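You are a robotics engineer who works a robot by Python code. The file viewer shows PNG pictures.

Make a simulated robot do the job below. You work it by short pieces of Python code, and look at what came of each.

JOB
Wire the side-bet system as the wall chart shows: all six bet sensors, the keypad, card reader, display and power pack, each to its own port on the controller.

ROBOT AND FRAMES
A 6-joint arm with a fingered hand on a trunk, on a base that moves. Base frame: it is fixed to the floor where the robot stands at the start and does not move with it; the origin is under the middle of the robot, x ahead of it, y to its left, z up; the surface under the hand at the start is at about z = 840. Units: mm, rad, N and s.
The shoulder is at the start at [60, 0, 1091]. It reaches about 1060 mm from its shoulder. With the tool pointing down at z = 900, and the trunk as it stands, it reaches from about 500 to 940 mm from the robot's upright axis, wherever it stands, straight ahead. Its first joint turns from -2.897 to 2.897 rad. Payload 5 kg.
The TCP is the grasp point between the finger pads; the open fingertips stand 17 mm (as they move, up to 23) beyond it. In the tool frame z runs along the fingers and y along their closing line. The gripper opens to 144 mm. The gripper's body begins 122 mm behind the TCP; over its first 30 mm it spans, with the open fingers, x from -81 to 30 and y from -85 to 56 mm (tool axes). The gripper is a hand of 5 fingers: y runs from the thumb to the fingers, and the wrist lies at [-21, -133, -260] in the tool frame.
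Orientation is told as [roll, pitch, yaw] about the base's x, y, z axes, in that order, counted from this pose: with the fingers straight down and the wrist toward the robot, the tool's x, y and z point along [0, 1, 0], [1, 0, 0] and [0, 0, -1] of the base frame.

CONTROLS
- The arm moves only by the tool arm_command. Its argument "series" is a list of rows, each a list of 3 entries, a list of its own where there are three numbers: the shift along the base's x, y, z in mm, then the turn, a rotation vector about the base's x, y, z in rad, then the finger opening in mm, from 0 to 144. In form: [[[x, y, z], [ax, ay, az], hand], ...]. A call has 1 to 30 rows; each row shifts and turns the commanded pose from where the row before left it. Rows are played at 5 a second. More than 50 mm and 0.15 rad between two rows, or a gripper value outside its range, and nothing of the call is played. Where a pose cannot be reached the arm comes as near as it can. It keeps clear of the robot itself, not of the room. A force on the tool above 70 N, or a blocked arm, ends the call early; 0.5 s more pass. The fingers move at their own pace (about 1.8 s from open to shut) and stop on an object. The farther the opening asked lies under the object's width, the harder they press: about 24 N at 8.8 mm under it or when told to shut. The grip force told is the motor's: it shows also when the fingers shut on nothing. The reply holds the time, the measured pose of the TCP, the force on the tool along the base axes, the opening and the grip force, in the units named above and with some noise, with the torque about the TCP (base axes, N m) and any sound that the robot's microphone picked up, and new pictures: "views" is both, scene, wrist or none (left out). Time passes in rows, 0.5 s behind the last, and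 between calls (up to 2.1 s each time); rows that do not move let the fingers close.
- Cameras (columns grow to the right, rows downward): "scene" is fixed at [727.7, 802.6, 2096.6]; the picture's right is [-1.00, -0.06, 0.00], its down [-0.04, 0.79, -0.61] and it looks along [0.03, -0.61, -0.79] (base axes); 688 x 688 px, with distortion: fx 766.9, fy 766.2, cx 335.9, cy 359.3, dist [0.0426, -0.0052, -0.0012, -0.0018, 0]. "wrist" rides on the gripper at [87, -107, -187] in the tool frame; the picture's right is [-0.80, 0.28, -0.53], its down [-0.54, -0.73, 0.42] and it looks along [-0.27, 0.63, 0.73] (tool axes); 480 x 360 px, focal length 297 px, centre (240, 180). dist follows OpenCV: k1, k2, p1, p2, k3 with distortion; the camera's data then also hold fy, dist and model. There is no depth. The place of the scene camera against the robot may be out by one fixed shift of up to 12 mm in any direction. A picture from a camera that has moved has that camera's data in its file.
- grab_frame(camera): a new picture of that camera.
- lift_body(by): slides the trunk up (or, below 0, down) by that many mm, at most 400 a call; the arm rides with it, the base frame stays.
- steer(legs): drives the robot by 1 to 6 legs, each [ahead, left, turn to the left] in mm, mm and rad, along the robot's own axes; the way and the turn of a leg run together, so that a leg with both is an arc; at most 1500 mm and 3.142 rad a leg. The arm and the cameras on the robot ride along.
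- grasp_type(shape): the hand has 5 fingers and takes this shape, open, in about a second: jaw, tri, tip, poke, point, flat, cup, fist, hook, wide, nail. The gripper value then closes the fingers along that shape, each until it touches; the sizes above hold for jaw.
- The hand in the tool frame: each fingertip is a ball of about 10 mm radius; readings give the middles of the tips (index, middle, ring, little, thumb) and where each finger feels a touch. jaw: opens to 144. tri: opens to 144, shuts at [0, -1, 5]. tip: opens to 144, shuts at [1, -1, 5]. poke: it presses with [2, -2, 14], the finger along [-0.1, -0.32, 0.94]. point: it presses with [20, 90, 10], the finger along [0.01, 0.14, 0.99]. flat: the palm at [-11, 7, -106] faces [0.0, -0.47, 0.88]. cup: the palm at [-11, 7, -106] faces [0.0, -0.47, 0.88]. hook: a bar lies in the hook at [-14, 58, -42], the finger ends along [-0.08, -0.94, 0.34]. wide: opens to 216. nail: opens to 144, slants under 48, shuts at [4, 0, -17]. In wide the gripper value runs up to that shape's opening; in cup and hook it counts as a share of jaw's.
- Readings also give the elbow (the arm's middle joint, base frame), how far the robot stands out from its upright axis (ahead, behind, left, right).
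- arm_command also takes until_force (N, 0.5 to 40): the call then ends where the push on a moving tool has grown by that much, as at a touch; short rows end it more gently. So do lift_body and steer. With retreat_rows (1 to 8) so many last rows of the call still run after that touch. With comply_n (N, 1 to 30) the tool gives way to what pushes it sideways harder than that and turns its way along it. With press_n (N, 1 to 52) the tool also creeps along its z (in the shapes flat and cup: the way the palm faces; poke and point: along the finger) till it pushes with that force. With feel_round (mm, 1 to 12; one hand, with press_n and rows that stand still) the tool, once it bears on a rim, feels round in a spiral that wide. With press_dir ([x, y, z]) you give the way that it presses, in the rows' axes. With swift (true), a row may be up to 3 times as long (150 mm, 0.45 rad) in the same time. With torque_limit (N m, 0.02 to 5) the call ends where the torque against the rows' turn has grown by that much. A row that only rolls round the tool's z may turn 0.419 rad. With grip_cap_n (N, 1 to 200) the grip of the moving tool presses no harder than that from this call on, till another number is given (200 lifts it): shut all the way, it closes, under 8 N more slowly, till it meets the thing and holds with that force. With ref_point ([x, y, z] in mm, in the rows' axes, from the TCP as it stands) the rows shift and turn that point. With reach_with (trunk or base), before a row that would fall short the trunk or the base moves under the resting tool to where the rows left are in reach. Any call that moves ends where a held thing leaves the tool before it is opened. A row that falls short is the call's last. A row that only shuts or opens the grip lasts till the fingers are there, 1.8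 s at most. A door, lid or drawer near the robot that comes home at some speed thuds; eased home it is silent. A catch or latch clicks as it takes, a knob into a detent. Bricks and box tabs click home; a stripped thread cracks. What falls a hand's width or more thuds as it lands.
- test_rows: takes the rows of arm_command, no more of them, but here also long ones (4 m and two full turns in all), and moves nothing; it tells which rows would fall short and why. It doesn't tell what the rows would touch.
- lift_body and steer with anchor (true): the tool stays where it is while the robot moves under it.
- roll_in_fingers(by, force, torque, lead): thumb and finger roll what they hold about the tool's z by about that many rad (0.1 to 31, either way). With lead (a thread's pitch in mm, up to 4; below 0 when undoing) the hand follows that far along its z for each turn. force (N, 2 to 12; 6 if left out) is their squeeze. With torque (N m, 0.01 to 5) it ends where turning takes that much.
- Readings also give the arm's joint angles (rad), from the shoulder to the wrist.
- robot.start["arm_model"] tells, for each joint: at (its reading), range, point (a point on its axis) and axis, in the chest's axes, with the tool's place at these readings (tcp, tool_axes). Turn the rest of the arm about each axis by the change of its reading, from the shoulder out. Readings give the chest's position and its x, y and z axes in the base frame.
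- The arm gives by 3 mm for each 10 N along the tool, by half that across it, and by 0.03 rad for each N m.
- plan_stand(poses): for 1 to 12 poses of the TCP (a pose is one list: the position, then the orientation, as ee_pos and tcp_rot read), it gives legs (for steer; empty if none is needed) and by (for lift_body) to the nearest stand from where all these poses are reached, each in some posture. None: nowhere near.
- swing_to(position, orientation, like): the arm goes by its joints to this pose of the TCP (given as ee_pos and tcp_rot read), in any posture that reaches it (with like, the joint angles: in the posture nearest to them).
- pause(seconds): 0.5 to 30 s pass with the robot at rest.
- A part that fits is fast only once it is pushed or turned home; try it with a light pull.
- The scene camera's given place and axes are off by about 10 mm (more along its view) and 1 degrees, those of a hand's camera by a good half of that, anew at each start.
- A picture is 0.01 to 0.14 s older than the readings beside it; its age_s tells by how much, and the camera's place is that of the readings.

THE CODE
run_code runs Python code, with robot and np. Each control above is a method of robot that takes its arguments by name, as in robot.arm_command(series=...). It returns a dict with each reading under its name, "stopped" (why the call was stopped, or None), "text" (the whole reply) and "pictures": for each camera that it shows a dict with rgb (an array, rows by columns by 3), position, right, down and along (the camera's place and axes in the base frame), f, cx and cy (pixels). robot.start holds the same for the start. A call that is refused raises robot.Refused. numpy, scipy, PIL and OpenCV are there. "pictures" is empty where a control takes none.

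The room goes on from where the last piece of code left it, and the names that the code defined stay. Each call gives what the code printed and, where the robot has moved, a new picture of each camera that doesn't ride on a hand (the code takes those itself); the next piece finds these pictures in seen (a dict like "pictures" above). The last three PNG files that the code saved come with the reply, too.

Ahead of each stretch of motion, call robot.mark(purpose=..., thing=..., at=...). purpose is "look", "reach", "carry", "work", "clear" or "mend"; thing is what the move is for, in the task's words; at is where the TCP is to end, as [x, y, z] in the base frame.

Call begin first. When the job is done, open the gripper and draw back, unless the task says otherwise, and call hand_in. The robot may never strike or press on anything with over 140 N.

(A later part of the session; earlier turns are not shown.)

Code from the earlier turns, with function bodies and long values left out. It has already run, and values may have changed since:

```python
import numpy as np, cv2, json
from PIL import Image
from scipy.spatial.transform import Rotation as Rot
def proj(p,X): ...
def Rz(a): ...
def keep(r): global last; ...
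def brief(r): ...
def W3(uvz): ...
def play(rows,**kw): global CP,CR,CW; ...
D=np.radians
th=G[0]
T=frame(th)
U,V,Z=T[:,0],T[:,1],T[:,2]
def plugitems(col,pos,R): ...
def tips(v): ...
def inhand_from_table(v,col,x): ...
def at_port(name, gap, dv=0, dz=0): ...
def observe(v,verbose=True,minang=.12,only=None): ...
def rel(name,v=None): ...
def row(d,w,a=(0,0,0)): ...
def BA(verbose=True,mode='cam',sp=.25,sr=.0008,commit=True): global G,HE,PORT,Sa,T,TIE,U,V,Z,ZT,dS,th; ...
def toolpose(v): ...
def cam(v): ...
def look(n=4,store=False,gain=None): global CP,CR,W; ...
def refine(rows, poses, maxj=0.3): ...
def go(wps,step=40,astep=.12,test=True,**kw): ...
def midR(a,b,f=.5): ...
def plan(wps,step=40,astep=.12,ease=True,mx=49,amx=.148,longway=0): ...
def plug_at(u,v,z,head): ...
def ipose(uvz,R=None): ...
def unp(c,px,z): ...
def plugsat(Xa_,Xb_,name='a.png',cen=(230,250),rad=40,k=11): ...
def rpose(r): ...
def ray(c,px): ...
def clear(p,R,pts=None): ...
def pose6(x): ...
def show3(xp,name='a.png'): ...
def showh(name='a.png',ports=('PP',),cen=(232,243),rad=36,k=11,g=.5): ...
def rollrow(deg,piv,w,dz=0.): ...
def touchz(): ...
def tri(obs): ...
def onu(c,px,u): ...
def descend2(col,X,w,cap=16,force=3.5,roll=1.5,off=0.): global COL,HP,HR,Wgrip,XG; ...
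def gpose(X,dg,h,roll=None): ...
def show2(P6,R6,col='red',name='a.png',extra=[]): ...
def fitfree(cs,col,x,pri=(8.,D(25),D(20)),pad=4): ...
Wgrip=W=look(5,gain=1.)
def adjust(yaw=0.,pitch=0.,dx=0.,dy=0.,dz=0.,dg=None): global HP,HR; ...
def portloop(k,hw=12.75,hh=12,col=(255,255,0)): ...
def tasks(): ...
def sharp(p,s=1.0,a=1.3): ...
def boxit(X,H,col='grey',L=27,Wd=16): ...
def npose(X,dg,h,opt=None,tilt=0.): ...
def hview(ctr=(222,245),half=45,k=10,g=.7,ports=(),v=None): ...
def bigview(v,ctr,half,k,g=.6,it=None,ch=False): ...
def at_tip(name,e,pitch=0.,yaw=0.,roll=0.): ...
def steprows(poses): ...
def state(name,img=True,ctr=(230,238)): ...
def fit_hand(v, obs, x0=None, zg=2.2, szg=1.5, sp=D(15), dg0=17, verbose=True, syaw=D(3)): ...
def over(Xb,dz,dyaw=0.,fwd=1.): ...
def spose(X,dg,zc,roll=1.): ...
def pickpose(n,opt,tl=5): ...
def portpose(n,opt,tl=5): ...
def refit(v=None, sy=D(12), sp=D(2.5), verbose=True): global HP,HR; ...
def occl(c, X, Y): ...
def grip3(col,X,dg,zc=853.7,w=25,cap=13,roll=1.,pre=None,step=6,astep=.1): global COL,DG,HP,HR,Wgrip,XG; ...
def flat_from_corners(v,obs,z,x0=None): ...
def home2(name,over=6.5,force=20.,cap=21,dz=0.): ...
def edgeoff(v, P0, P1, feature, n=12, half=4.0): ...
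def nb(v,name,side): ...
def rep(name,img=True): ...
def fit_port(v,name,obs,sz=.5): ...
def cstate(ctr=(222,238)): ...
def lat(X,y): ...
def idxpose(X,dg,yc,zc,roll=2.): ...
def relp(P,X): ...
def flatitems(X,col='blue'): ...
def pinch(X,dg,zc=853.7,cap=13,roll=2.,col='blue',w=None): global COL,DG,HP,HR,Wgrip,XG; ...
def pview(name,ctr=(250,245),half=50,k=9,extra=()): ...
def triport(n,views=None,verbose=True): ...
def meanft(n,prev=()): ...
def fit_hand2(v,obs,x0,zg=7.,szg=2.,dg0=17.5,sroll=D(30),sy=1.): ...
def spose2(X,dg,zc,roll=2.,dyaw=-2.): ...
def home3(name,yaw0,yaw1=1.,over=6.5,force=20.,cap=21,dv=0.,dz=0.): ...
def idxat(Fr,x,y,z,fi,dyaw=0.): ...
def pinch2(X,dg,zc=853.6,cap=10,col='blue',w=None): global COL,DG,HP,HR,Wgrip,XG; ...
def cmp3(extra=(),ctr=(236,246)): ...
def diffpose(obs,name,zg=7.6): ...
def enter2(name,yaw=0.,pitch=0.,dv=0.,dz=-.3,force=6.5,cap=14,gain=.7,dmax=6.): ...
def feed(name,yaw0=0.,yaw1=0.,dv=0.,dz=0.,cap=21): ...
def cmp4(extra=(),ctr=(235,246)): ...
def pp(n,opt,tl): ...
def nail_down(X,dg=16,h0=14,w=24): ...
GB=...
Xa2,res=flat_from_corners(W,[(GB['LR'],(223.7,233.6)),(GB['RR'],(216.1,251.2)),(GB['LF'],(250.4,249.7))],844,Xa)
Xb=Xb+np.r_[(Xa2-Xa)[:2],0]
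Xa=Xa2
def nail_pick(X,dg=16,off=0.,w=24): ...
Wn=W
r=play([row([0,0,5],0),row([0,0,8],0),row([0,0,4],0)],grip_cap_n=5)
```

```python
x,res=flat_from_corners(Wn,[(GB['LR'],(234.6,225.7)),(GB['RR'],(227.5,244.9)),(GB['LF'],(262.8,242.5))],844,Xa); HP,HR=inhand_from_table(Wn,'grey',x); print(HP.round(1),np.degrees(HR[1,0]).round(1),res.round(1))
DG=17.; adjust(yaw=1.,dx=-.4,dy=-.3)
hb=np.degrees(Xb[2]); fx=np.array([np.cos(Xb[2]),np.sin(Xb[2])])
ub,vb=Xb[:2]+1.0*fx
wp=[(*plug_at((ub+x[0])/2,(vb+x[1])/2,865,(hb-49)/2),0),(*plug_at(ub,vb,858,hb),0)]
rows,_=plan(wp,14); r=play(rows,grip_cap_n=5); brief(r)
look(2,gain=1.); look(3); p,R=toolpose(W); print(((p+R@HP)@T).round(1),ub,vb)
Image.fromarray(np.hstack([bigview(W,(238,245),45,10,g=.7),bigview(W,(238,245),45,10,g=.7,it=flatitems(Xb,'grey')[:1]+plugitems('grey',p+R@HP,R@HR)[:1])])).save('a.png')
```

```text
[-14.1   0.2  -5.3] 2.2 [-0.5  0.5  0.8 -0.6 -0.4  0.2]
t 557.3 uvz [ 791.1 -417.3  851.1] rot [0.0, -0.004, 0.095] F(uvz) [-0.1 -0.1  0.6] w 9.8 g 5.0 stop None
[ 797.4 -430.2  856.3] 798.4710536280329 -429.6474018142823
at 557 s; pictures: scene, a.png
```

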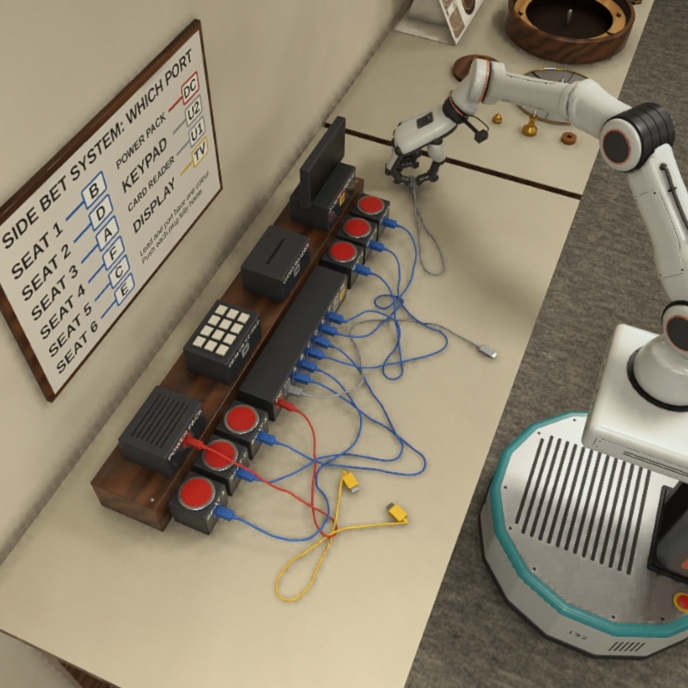

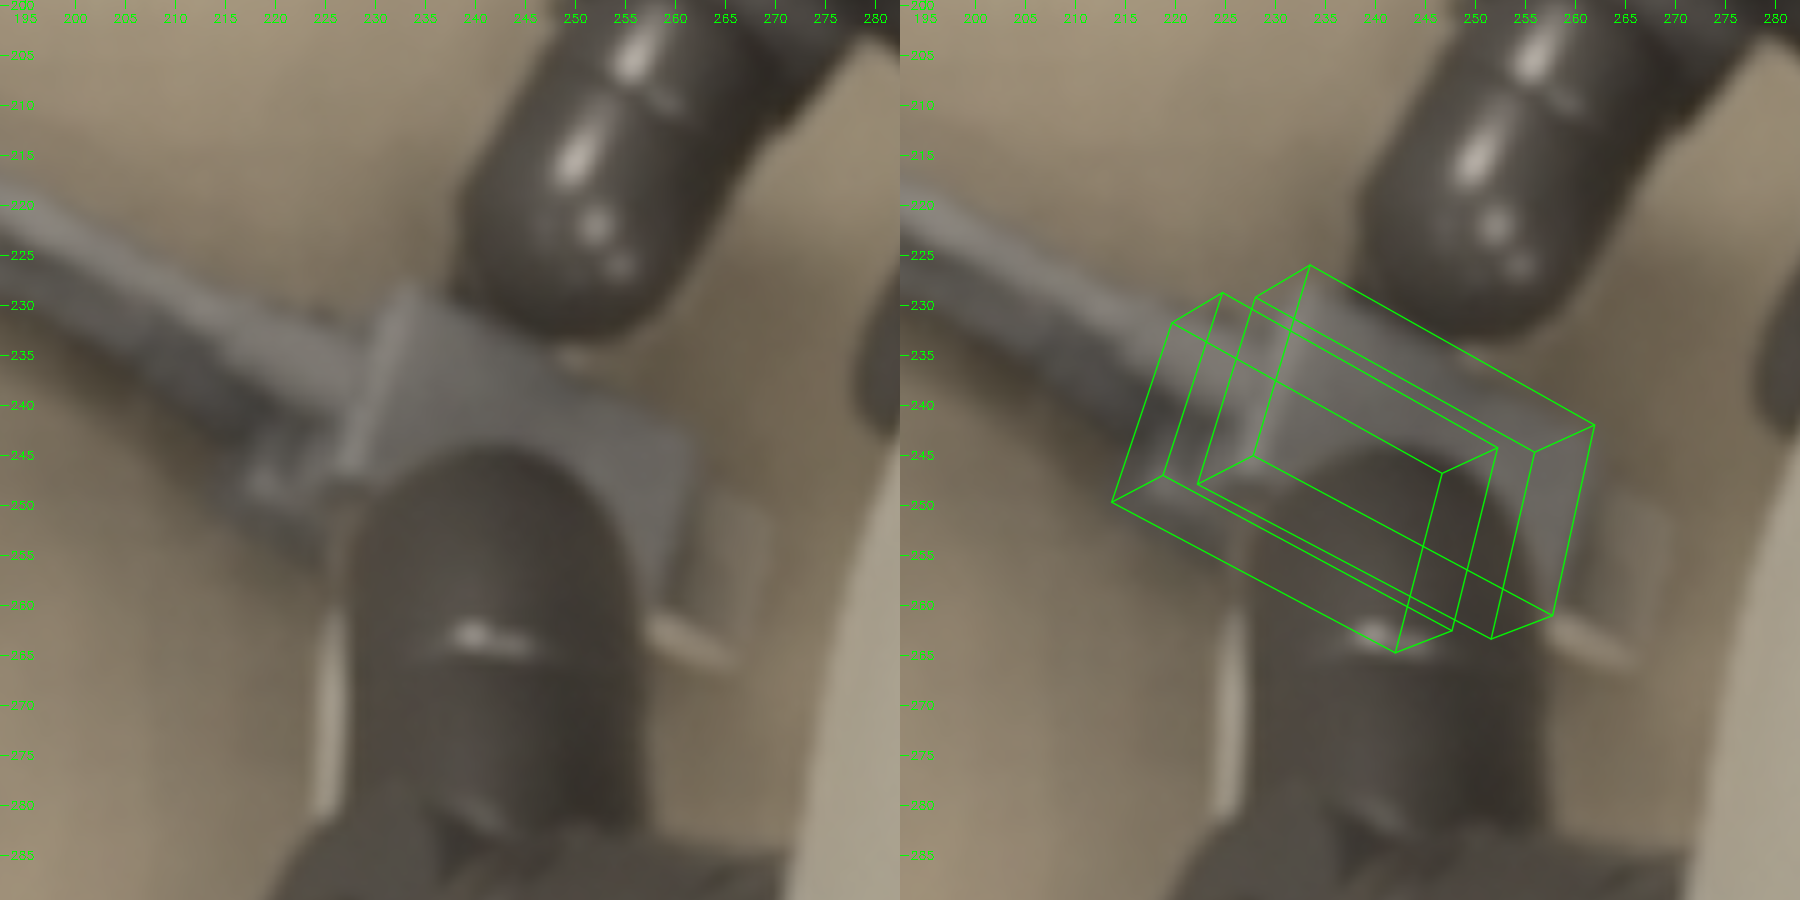

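```python
r=play([row([.5,0,-2.5],0),row([0,0,-2],0),row([0,0,-1.5],0)],until_force=2,grip_cap_n=5); brief(r)
r=play([row([0,0,0],27),row([0,0,8],27),row([0,0,16],32),row([0,0,14],40)]); brief(r)
r=keep(robot.grasp_type(shape='tip')); CW=144.; brief(r)
look(2,gain=1.); look(6,store=True); c=cam(W)
ctr=proj(c,W3([790,-417,850])).astype(int).ravel()
it=flatitems(Xb,'grey')[:1]+plugitems('grey',W3([ub,vb,852]),Rz(th+Xb[2]))
Image.fromarray(np.hstack([bigview(W,ctr,36,12,g=.7),bigview(W,ctr,36,12,g=.7,it=it)])).save('a.png')
```

```text
t 558.3 uvz [ 792.7 -416.8  849.2] rot [-0.002, -0.002, 0.09] F(uvz) [-0.2 -0.3  0.9] w 10.1 g 4.4 stop stopped in row 3: the force on the tool changed by as much as was asked; the commanded pose now lies on the row's line, as far along as the tool got
t 560.6 uvz [ 791.6 -418.2  888.4] rot [-0.002, -0.002, 0.09] F(uvz) [-0.3 -1.2  0.4] w 38.1 g 0.1 stop None
t 561.5 uvz [ 792.9 -416.7  887.2] rot [-0.002, -0.002, 0.09] F(uvz) [-0.5 -0.1  0. ] w 138.5 g 0.1 stop None
at 562 s; pictures: scene, a.png
```

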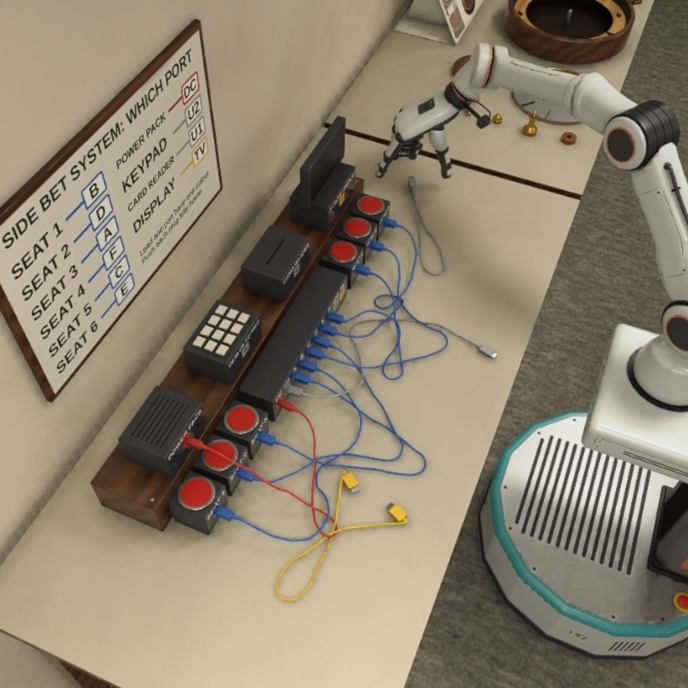

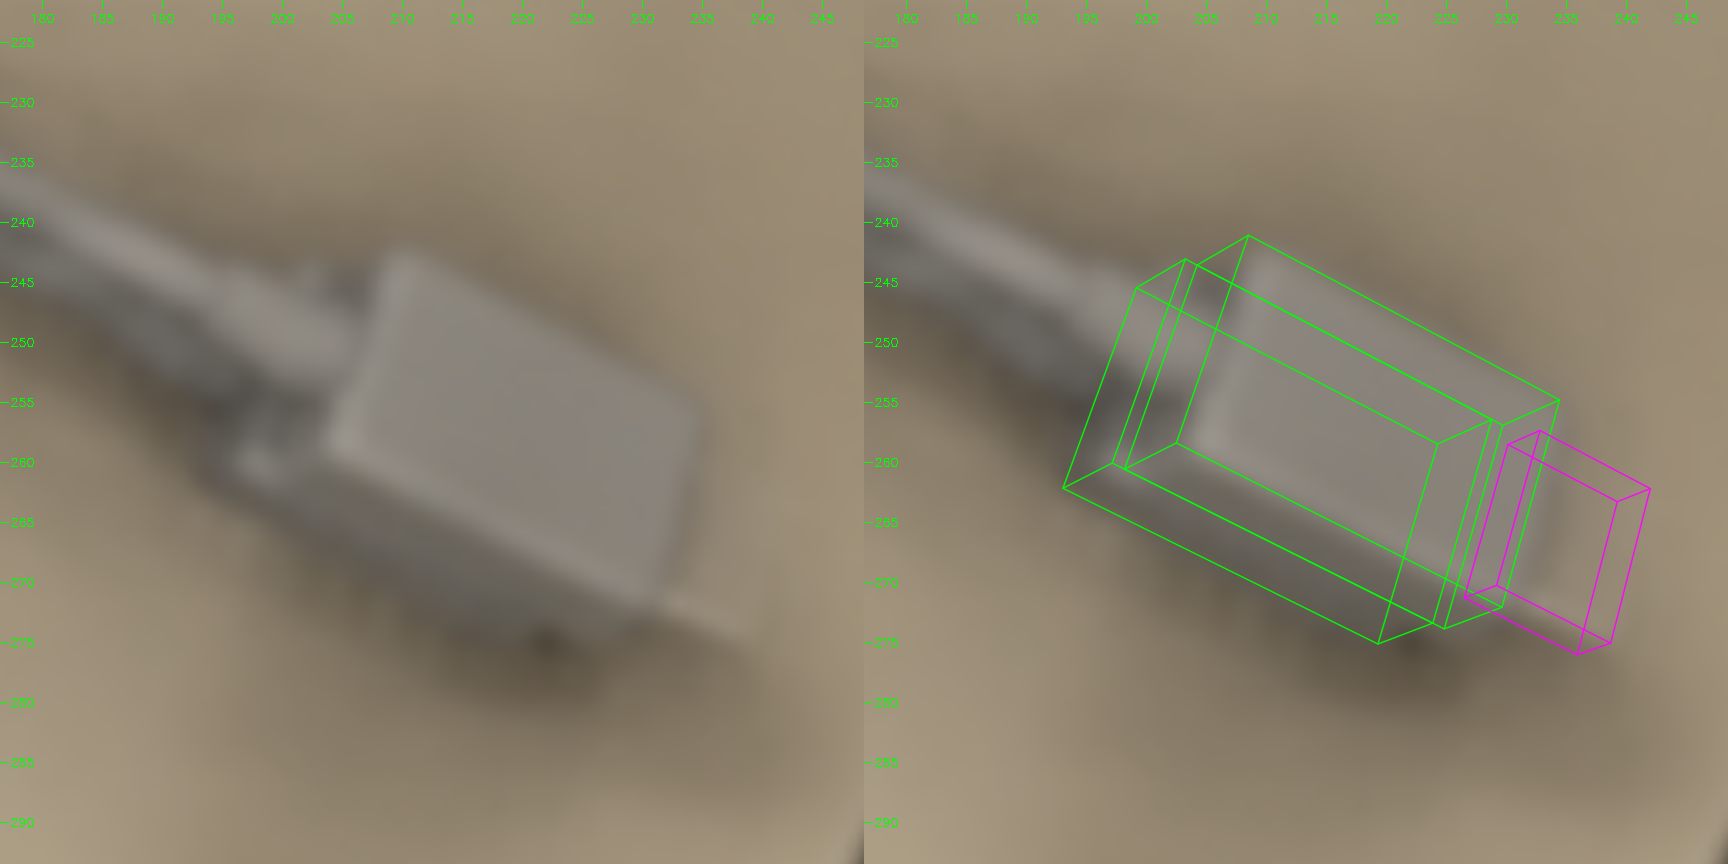

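```python
obs=[(GB['LR'],(209.4,241.7)),(GB['RR'],(203.1,259.6)),(GB['LF'],(235.3,255.6)),(GB['RF'],(230.8,272.6))]
Xt,res=flat_from_corners(W,obs,852.6,Xb); print(Xt[:2].round(1),np.degrees(Xt[2]).round(1),res.round(1))
TL=D(6); pg,Rg=spose2(Xt,17.5,866)
robot.mark(purpose='reach',thing='grey plug for port U2',at=spose2(Xt,17.5,856)[0].tolist())
rows,_=plan([(pg,Rg,26)],4,.03)
for rw in rows: rw[2]=26.
p2,R2=spose2(Xt,17.5,858.5); rows+= [[((p2-pg)/2).tolist(),[0,0,0],26.]]*2
r=play(rows); brief(r)
look(2,gain=1.); look(4); print(relp(tips(W),Xt).tolist(),W['read']['fingertips'][0::4])
it=plugitems('grey',W3([Xt[0],Xt[1],852.6]),Rz(th+Xt[2]))
Image.fromarray(np.hstack([bigview(W,(238,248),32,13,g=.7),bigview(W,(238,248),32,13,g=.7,it=it)])).save('a.png')
```

```text
[ 798.5 -430.5] -60.8 [-0.3  0.6  0.4 -0.5 -0.1  0.1 -0.1 -0.1]
t 563.6 uvz [ 789.5 -415.   863. ] rot [-0.1, -0.032, 0.121] F(uvz) [ 0.7 -0.3  0.1] w 30.4 g 0.0 stop None
[[-18.1, 23.0, 856.6], [-18.5, -30.0, 857.5]] [[1.5, 23.5, 6.7], [0.0, -29.5, 4.3]]
at 564 s; pictures: scene, a.png
```

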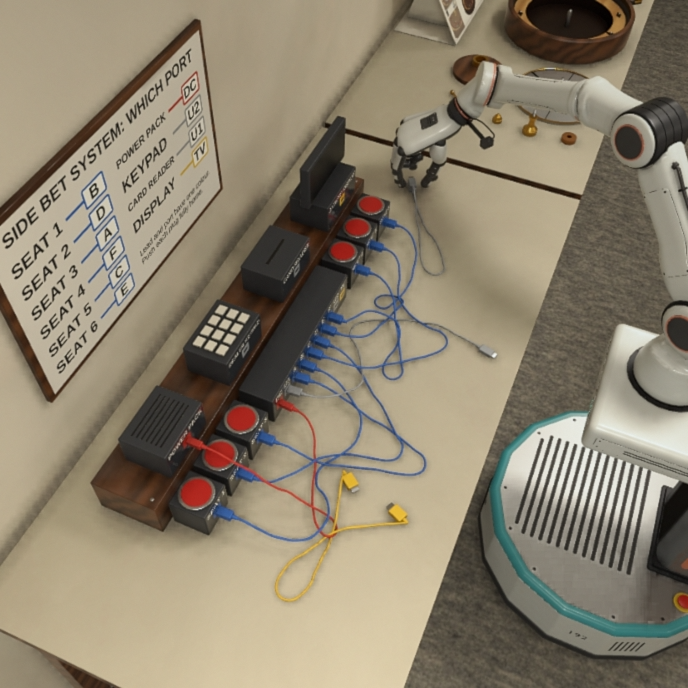

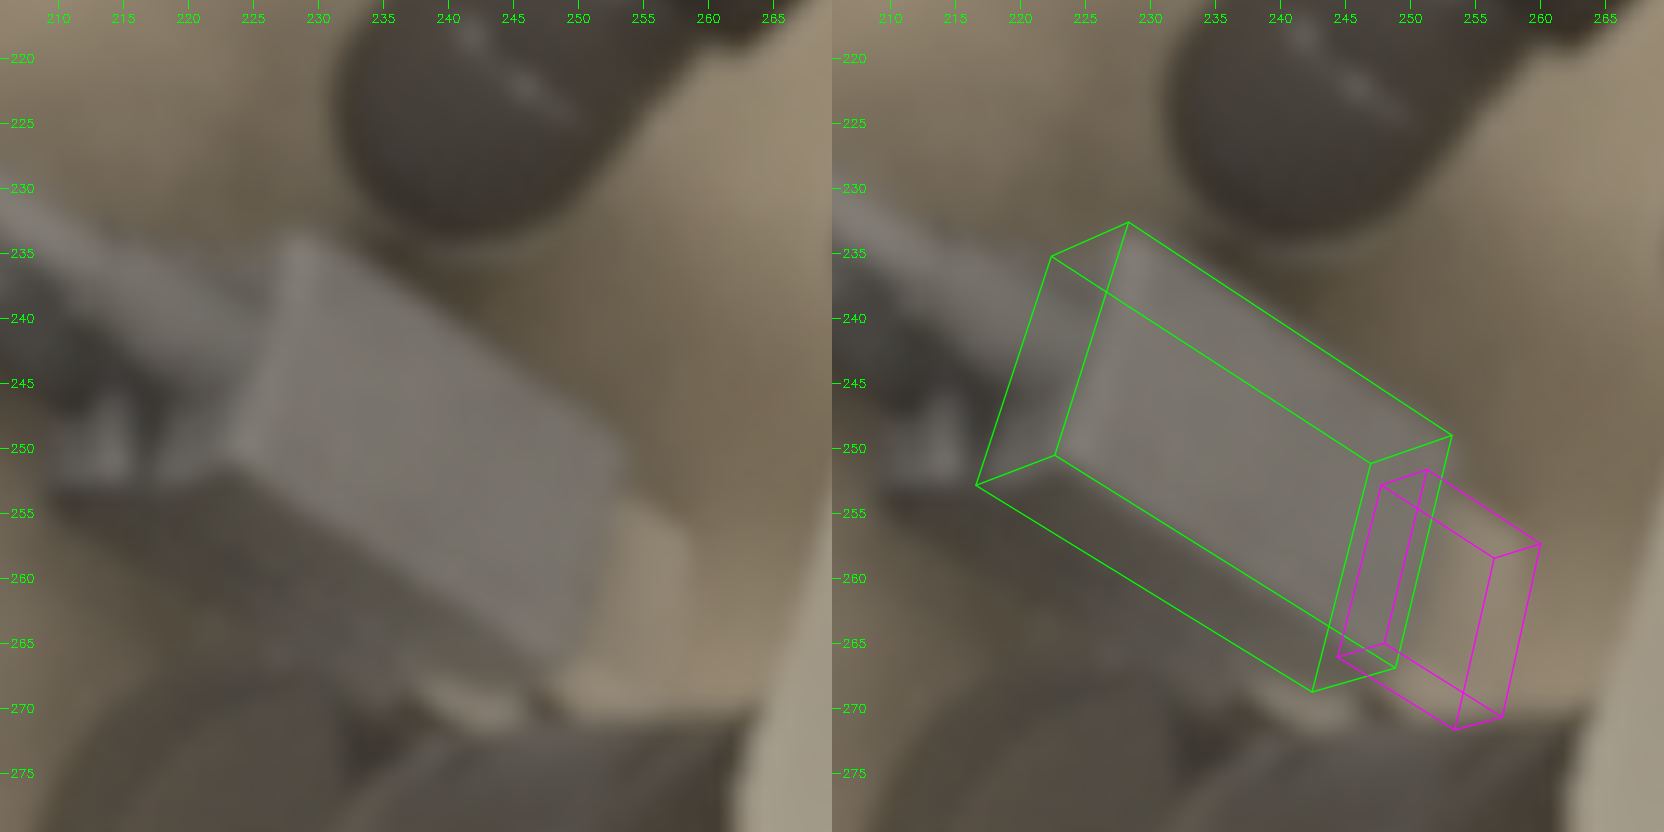

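```python
COL='grey'; DG=17.5
pg,Rg=spose2(Xt,17.5,855.6); d=(pg-CP)@T; a=Rot.from_matrix(Rg@CR.T).as_rotvec()@T; print(d.round(1))
r=play([row(d,21,a),row([0,0,0],0)],grip_cap_n=12); brief(r)
if r['grip_force']<6: r=play([row([0,0,0],0)],grip_cap_n=12); brief(r)
look(1,gain=1.); Wgrip=look(6,store=True); print(relp(tips(W),Xt).tolist(),touchz(),W['read']['fingertips'][0::4])
it=plugitems('grey',W3([Xt[0],Xt[1],852.6]),Rz(th+Xt[2]))
Image.fromarray(np.hstack([bigview(W,(238,246),26,16,g=.7),bigview(W,(238,246),26,16,g=.7,it=it)])).save('a.png')
```

```text
[ 1.5  0.4 -2.2]
t 565.3 uvz [ 791.9 -414.2  861. ] rot [-0.108, -0.041, 0.123] F(uvz) [-0.2 -0.4  0.7] w 12.4 g 12.0 stop None
[[-17.7, 14.8, 854.7], [-18.0, -18.2, 855.4]] [array([ 797. , -411.5,  855. ]), array([ 781.7, -419.5,  855.4])] [[1.2, 12.9, 6.1], [0.2, -20.1, 4.3]]
at 565 s; pictures: scene, a.png
```

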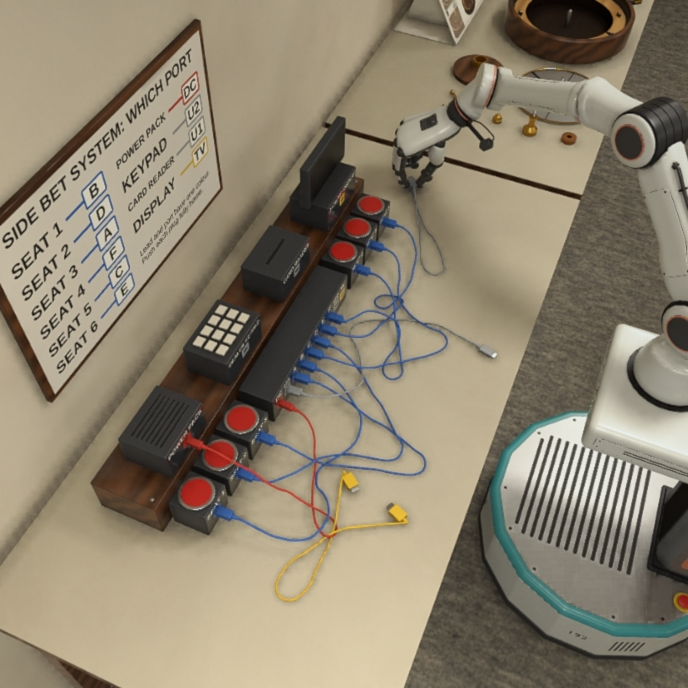

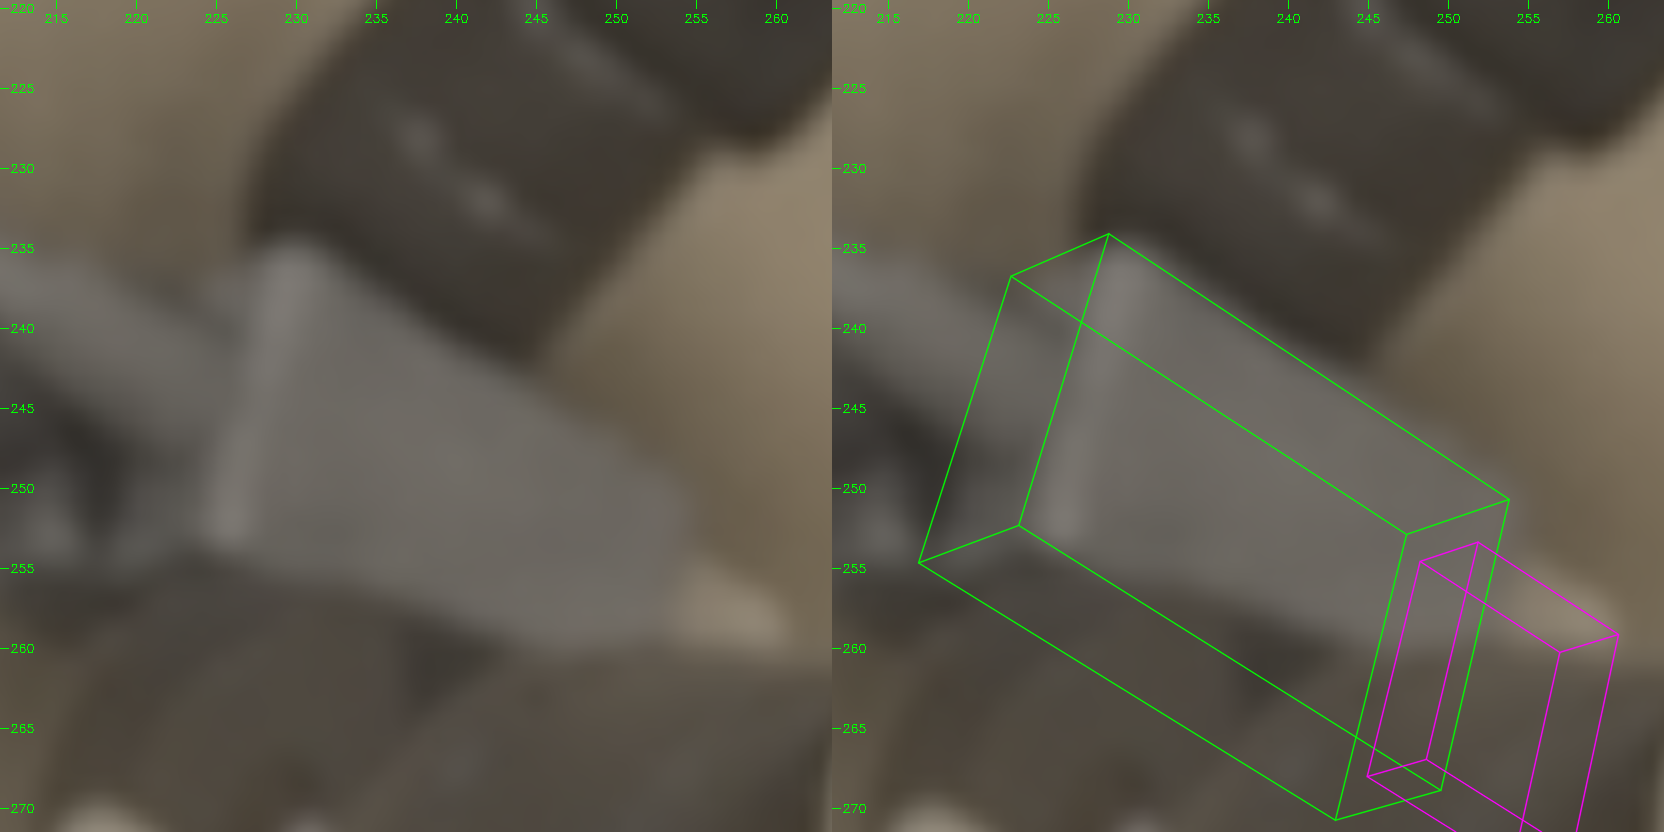

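```python
obs0=[(GB['LR'],(229.,233.9)),(GB['RR'],(223.6,253.3)),(GB['LF'],(255.1,249.8))]
XG,res=flat_from_corners(W,obs0,852.6,Xt); p,R=toolpose(W); HP,HR=R.T@(W3([XG[0],XG[1],852.6])-p),R.T@Rz(th+XG[2]); print(HP.round(1),np.degrees(HR[1,0]).round(1),res.round(1))
robot.mark(purpose='carry',thing='keypad lead to port U2',at=at_port('U2',-10)[0].tolist())
r=play([row([0,0,6],0),row([-2,4,12],0),row([-4,8,10],0)],grip_cap_n=12); brief(r)
look(1,gain=1.); look(5); print(touchz(),W['read']['fingertips'][0::4]); cmp4(flatitems(Xb,'grey')[:1])
```

```text
[-17.3  -0.1   9.8] 4.5 [-0.   0.7  0.7 -0.7 -0.8  0. ]
t 566.6 uvz [ 786.9 -400.3  888.8] rot [-0.108, -0.041, 0.123] F(uvz) [-0.  -0.5  0. ] w 12.3 g 12.1 stop None
[array([ 792.7, -397.4,  883.9]), array([ 778. , -405.2,  884.5])] [[0.8, 12.9, 5.4], [0.2, -20.1, 4.3]]
at 567 s; pictures: scene, a.png
```

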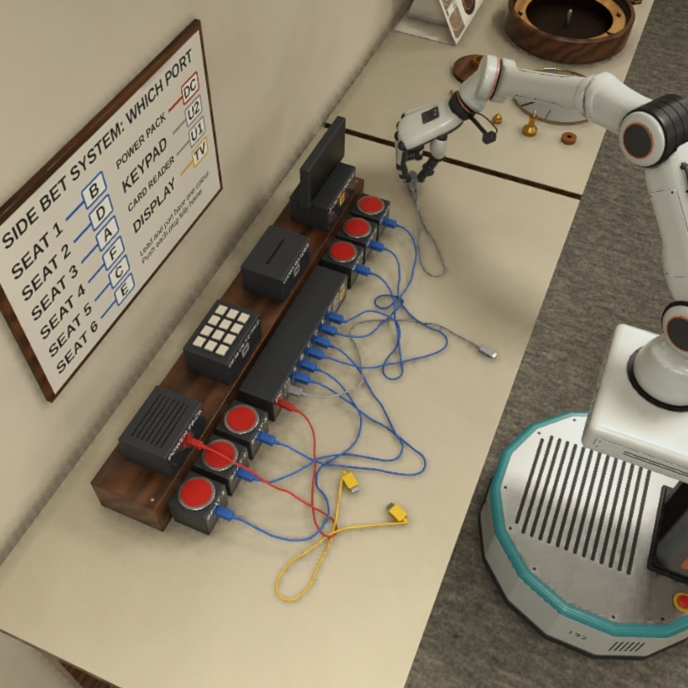

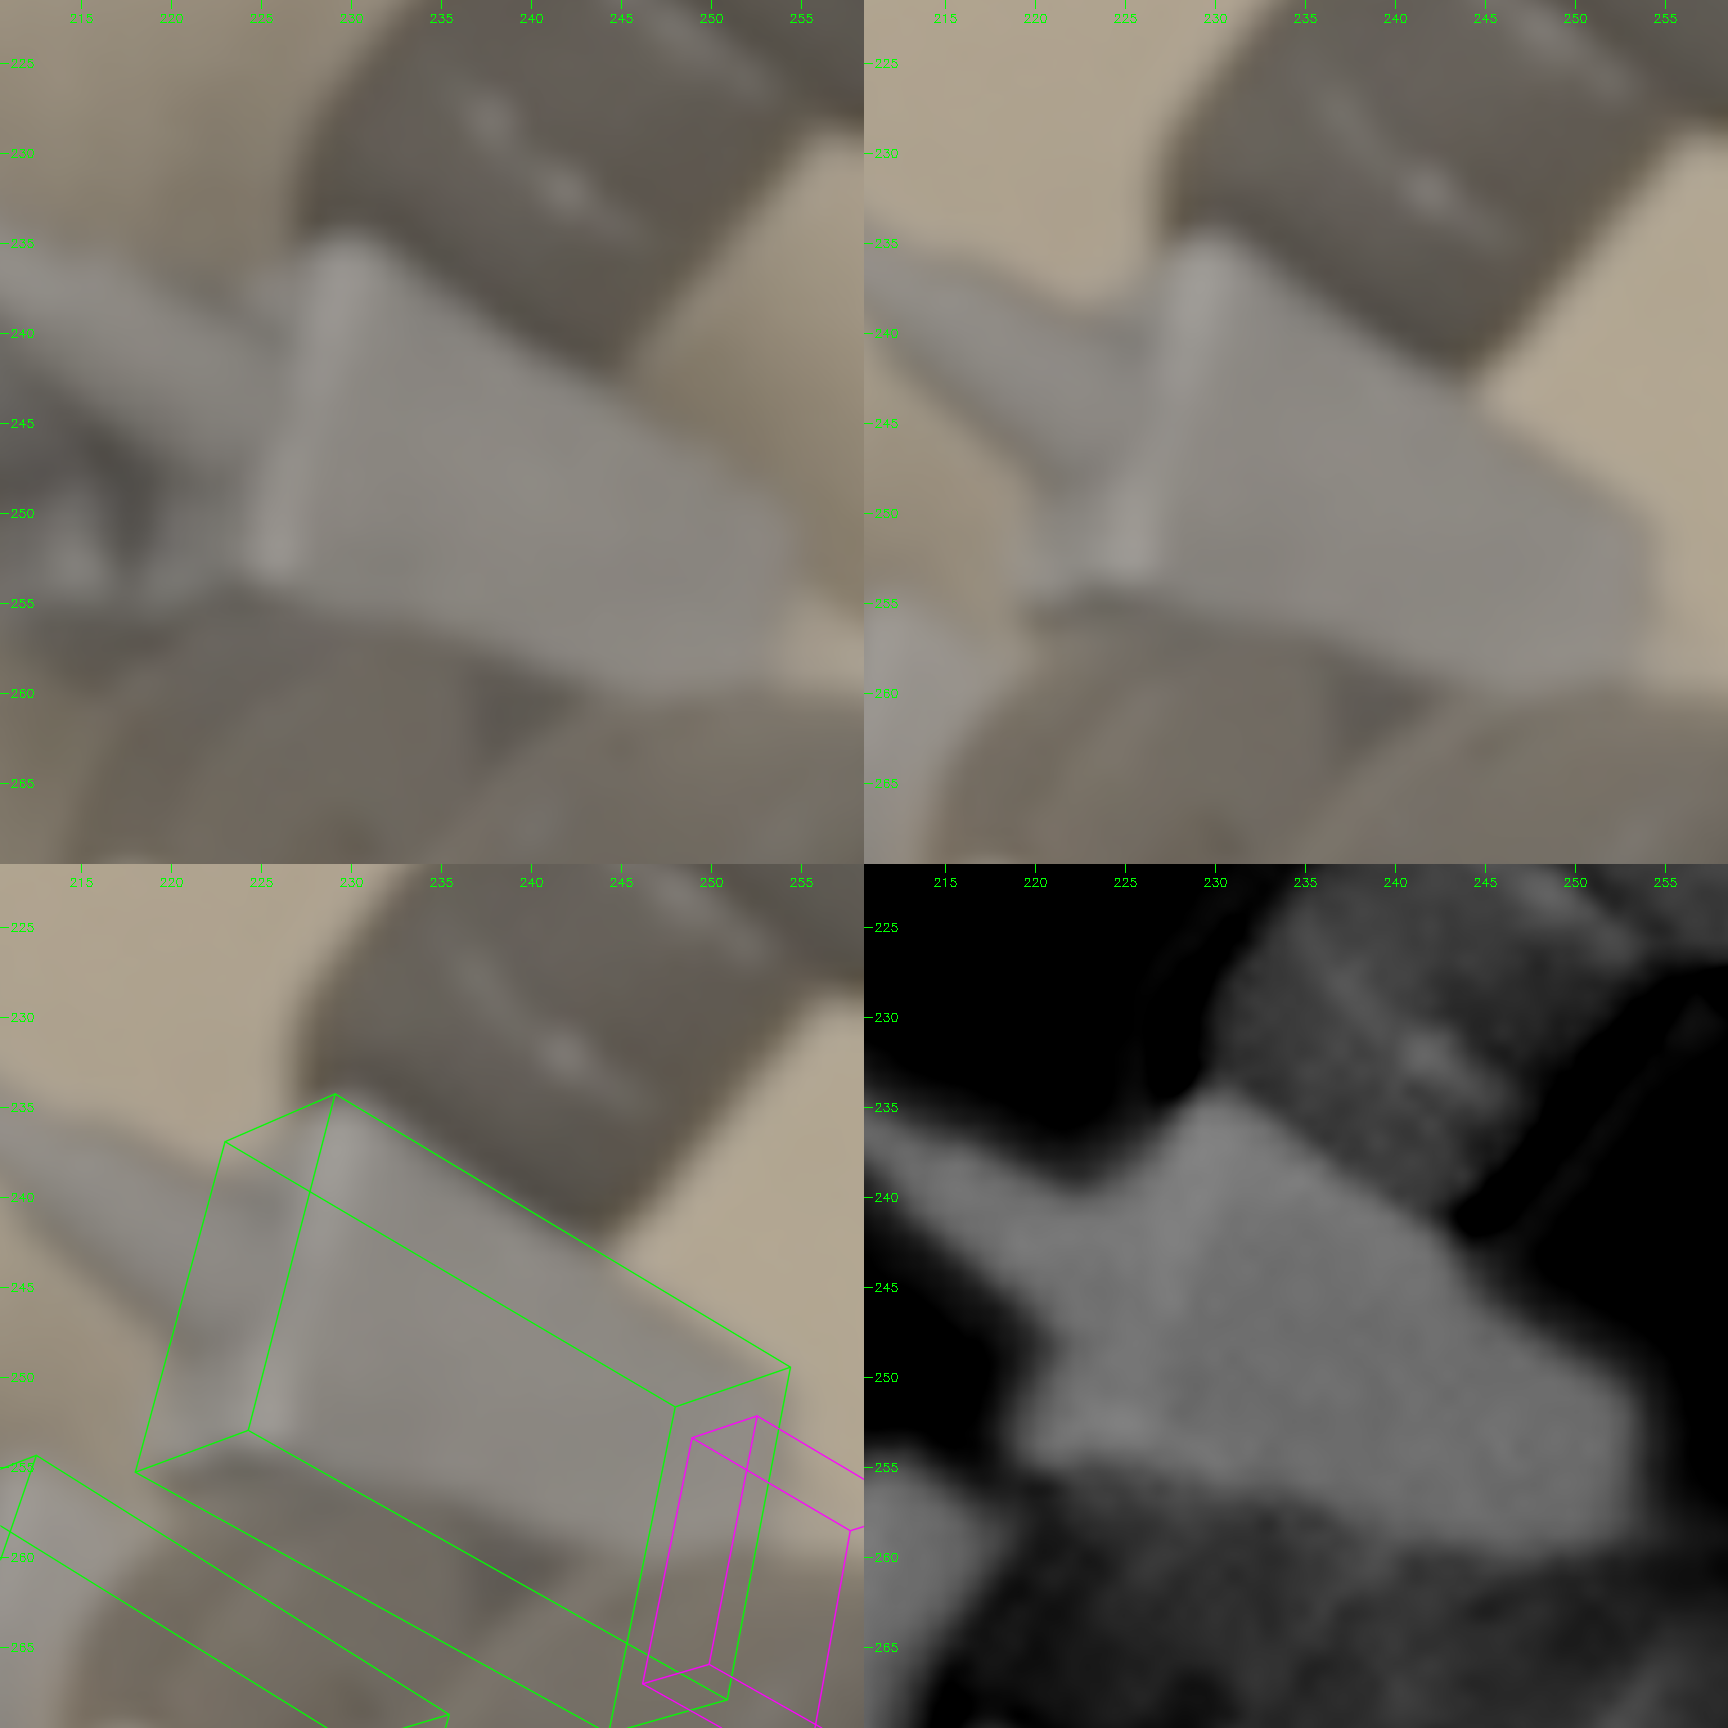

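```python
adjust(yaw=-.6,dy=-.4,dx=.3)
pe,Re=at_tip('U2',[-5,-3,.5],yaw=3.5)
wp=[(W3([745,-340,915]),midR(CR,Re,.35),0),(W3([705,-200,925]),midR(CR,Re,.8),0),(W3([715,-50,920]),Re,0),(pe-U*12-V*10+Z*18,Re,0),(pe,Re,0)]
rows,poses=refine(*plan(wp,32)); print(min(clear(*p)[0] for p in poses),len(rows))
r=go(wp,step=32,grip_cap_n=12)
look(1,gain=1.); look(5,store=True); observe(W); e=rel('U2',W); print(W['read']['fingertips'][0::4],(tips(W)@T).round(1).tolist(),touchz()); cmp4()
```

```text
13.7 17
t 570.4 uvz [765.1  25.4 882.5] rot [-0.101, -0.036, 1.212] F(uvz) [-0.8  0.8  0.3] w 11.0 g 12.4 stop None
b3 [ 1.2 -0.6 25.7] 0.07 | b2 [ 0.9 -1.1 26. ] 0.07 | b1 [ 0.6 -1.4 24.4] 0.08
tip-port uvz [-6.22 -4.41  1.17] roll,pitch,yaw [-0.18  0.4   3.75]
[[1.1, 13.8, 6.5], [0.6, -19.2, 3.3]] [[764.5, 38.0, 876.6], [764.5, 4.9, 878.7]] [array([764.,  31., 877.]), array([764.9,  14.8, 878.2])]
at 570 s; pictures: scene, a.png
```

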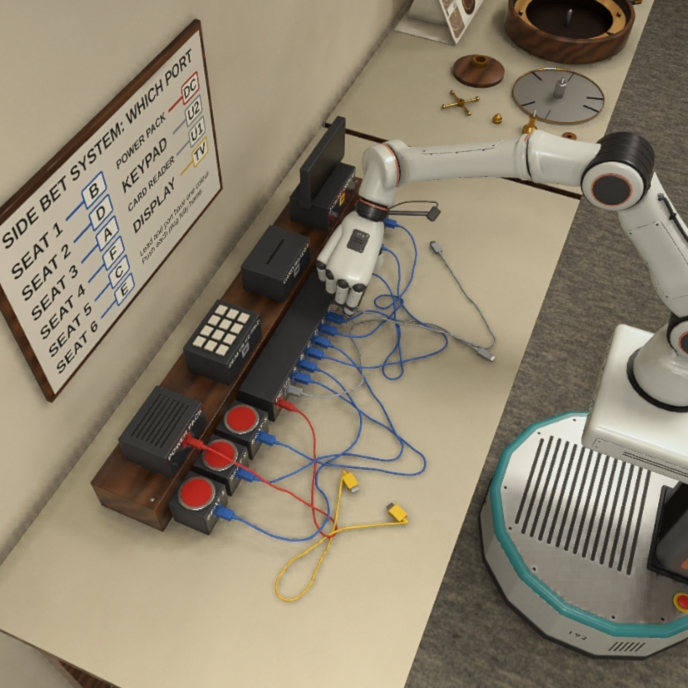

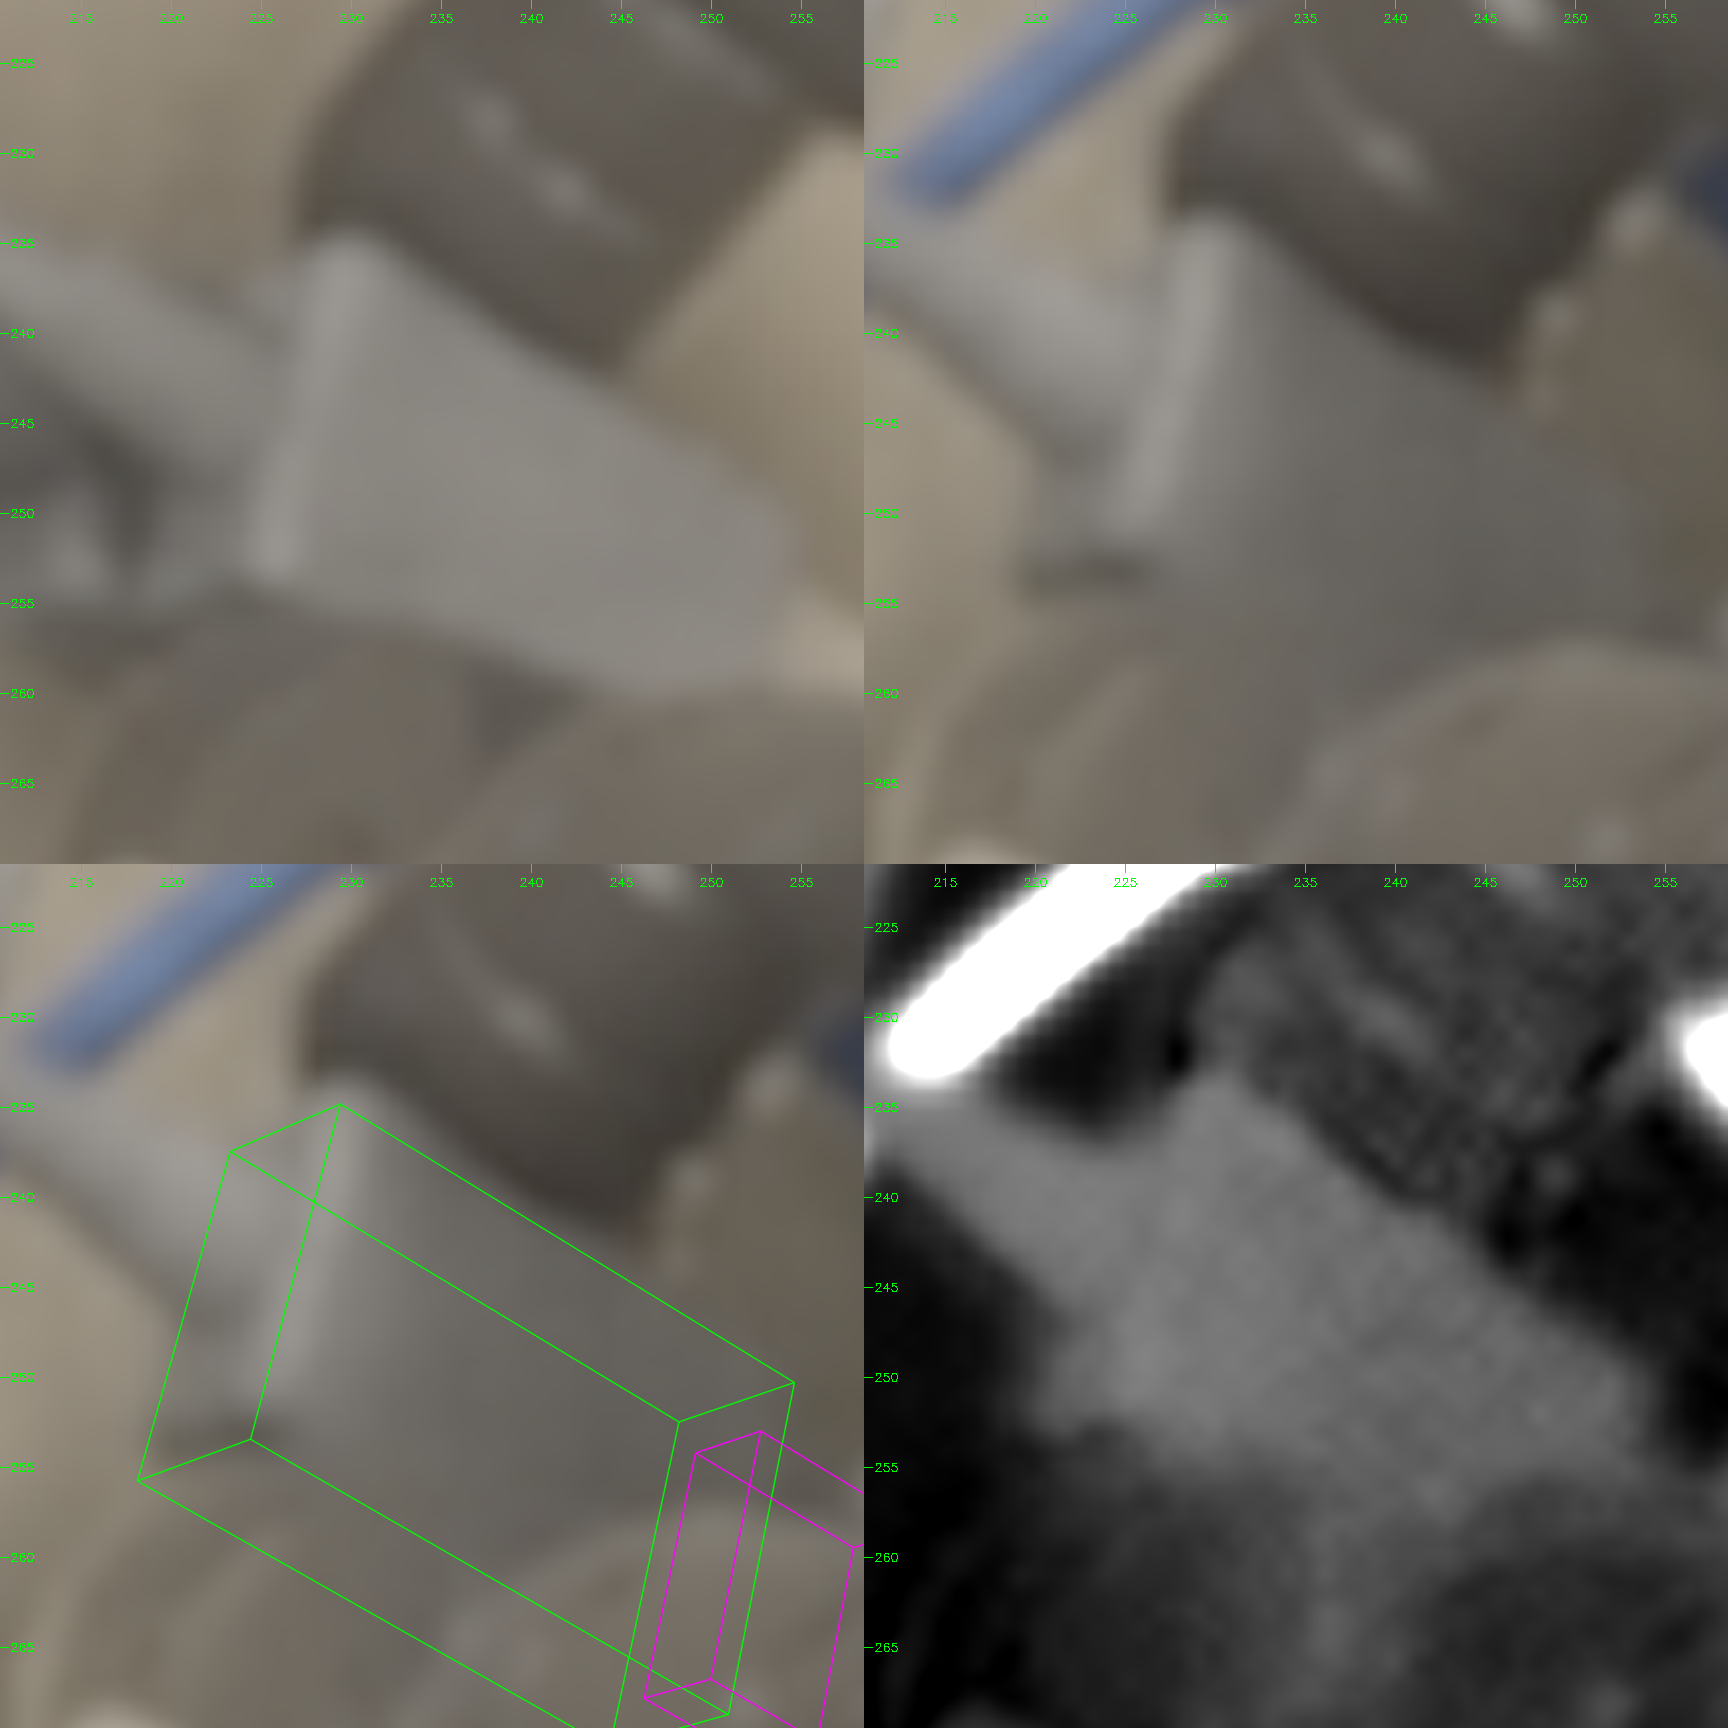

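```python
adjust(yaw=-1.3,dy=1.,dg=17.5); rel('U2',W)
robot.mark(purpose='work',thing='push the keypad plug into port U2',at=at_port('U2',-10)[0].tolist())
r=play(steprows([at_tip('U2',[-4,-2,0],yaw=3.5),at_tip('U2',[-2.8,-.6,-.2],yaw=3.5)]),grip_cap_n=12); brief(r)
look(1,gain=1.); look(3); e=rel('U2',W); print((tips(W)@T).round(1).tolist(),touchz())
pview('U2',(242,240),36,12,extra=plugitems('blue',PORT['F'],Rz(th))[:1])
```

```text
tip-port uvz [-6.25 -4.04  1.17] roll,pitch,yaw [-0.19  0.39  2.45]
t 571.9 uvz [769.6  26.7 880. ] rot [-0.111, -0.042, 1.231] F(uvz) [-0.7  0.2 -0.1] w 10.6 g 12.3 stop None
tip-port uvz [-2.09 -1.95 -0.56] roll,pitch,yaw [ 0.13 -0.14  3.49]
[[768.0, 39.9, 875.7], [769.0, 6.5, 876.6]] [array([768.7,  32.7, 874.7]), array([768.4,  14.4, 875.7])]
at 572 s; pictures: scene, a.png
```

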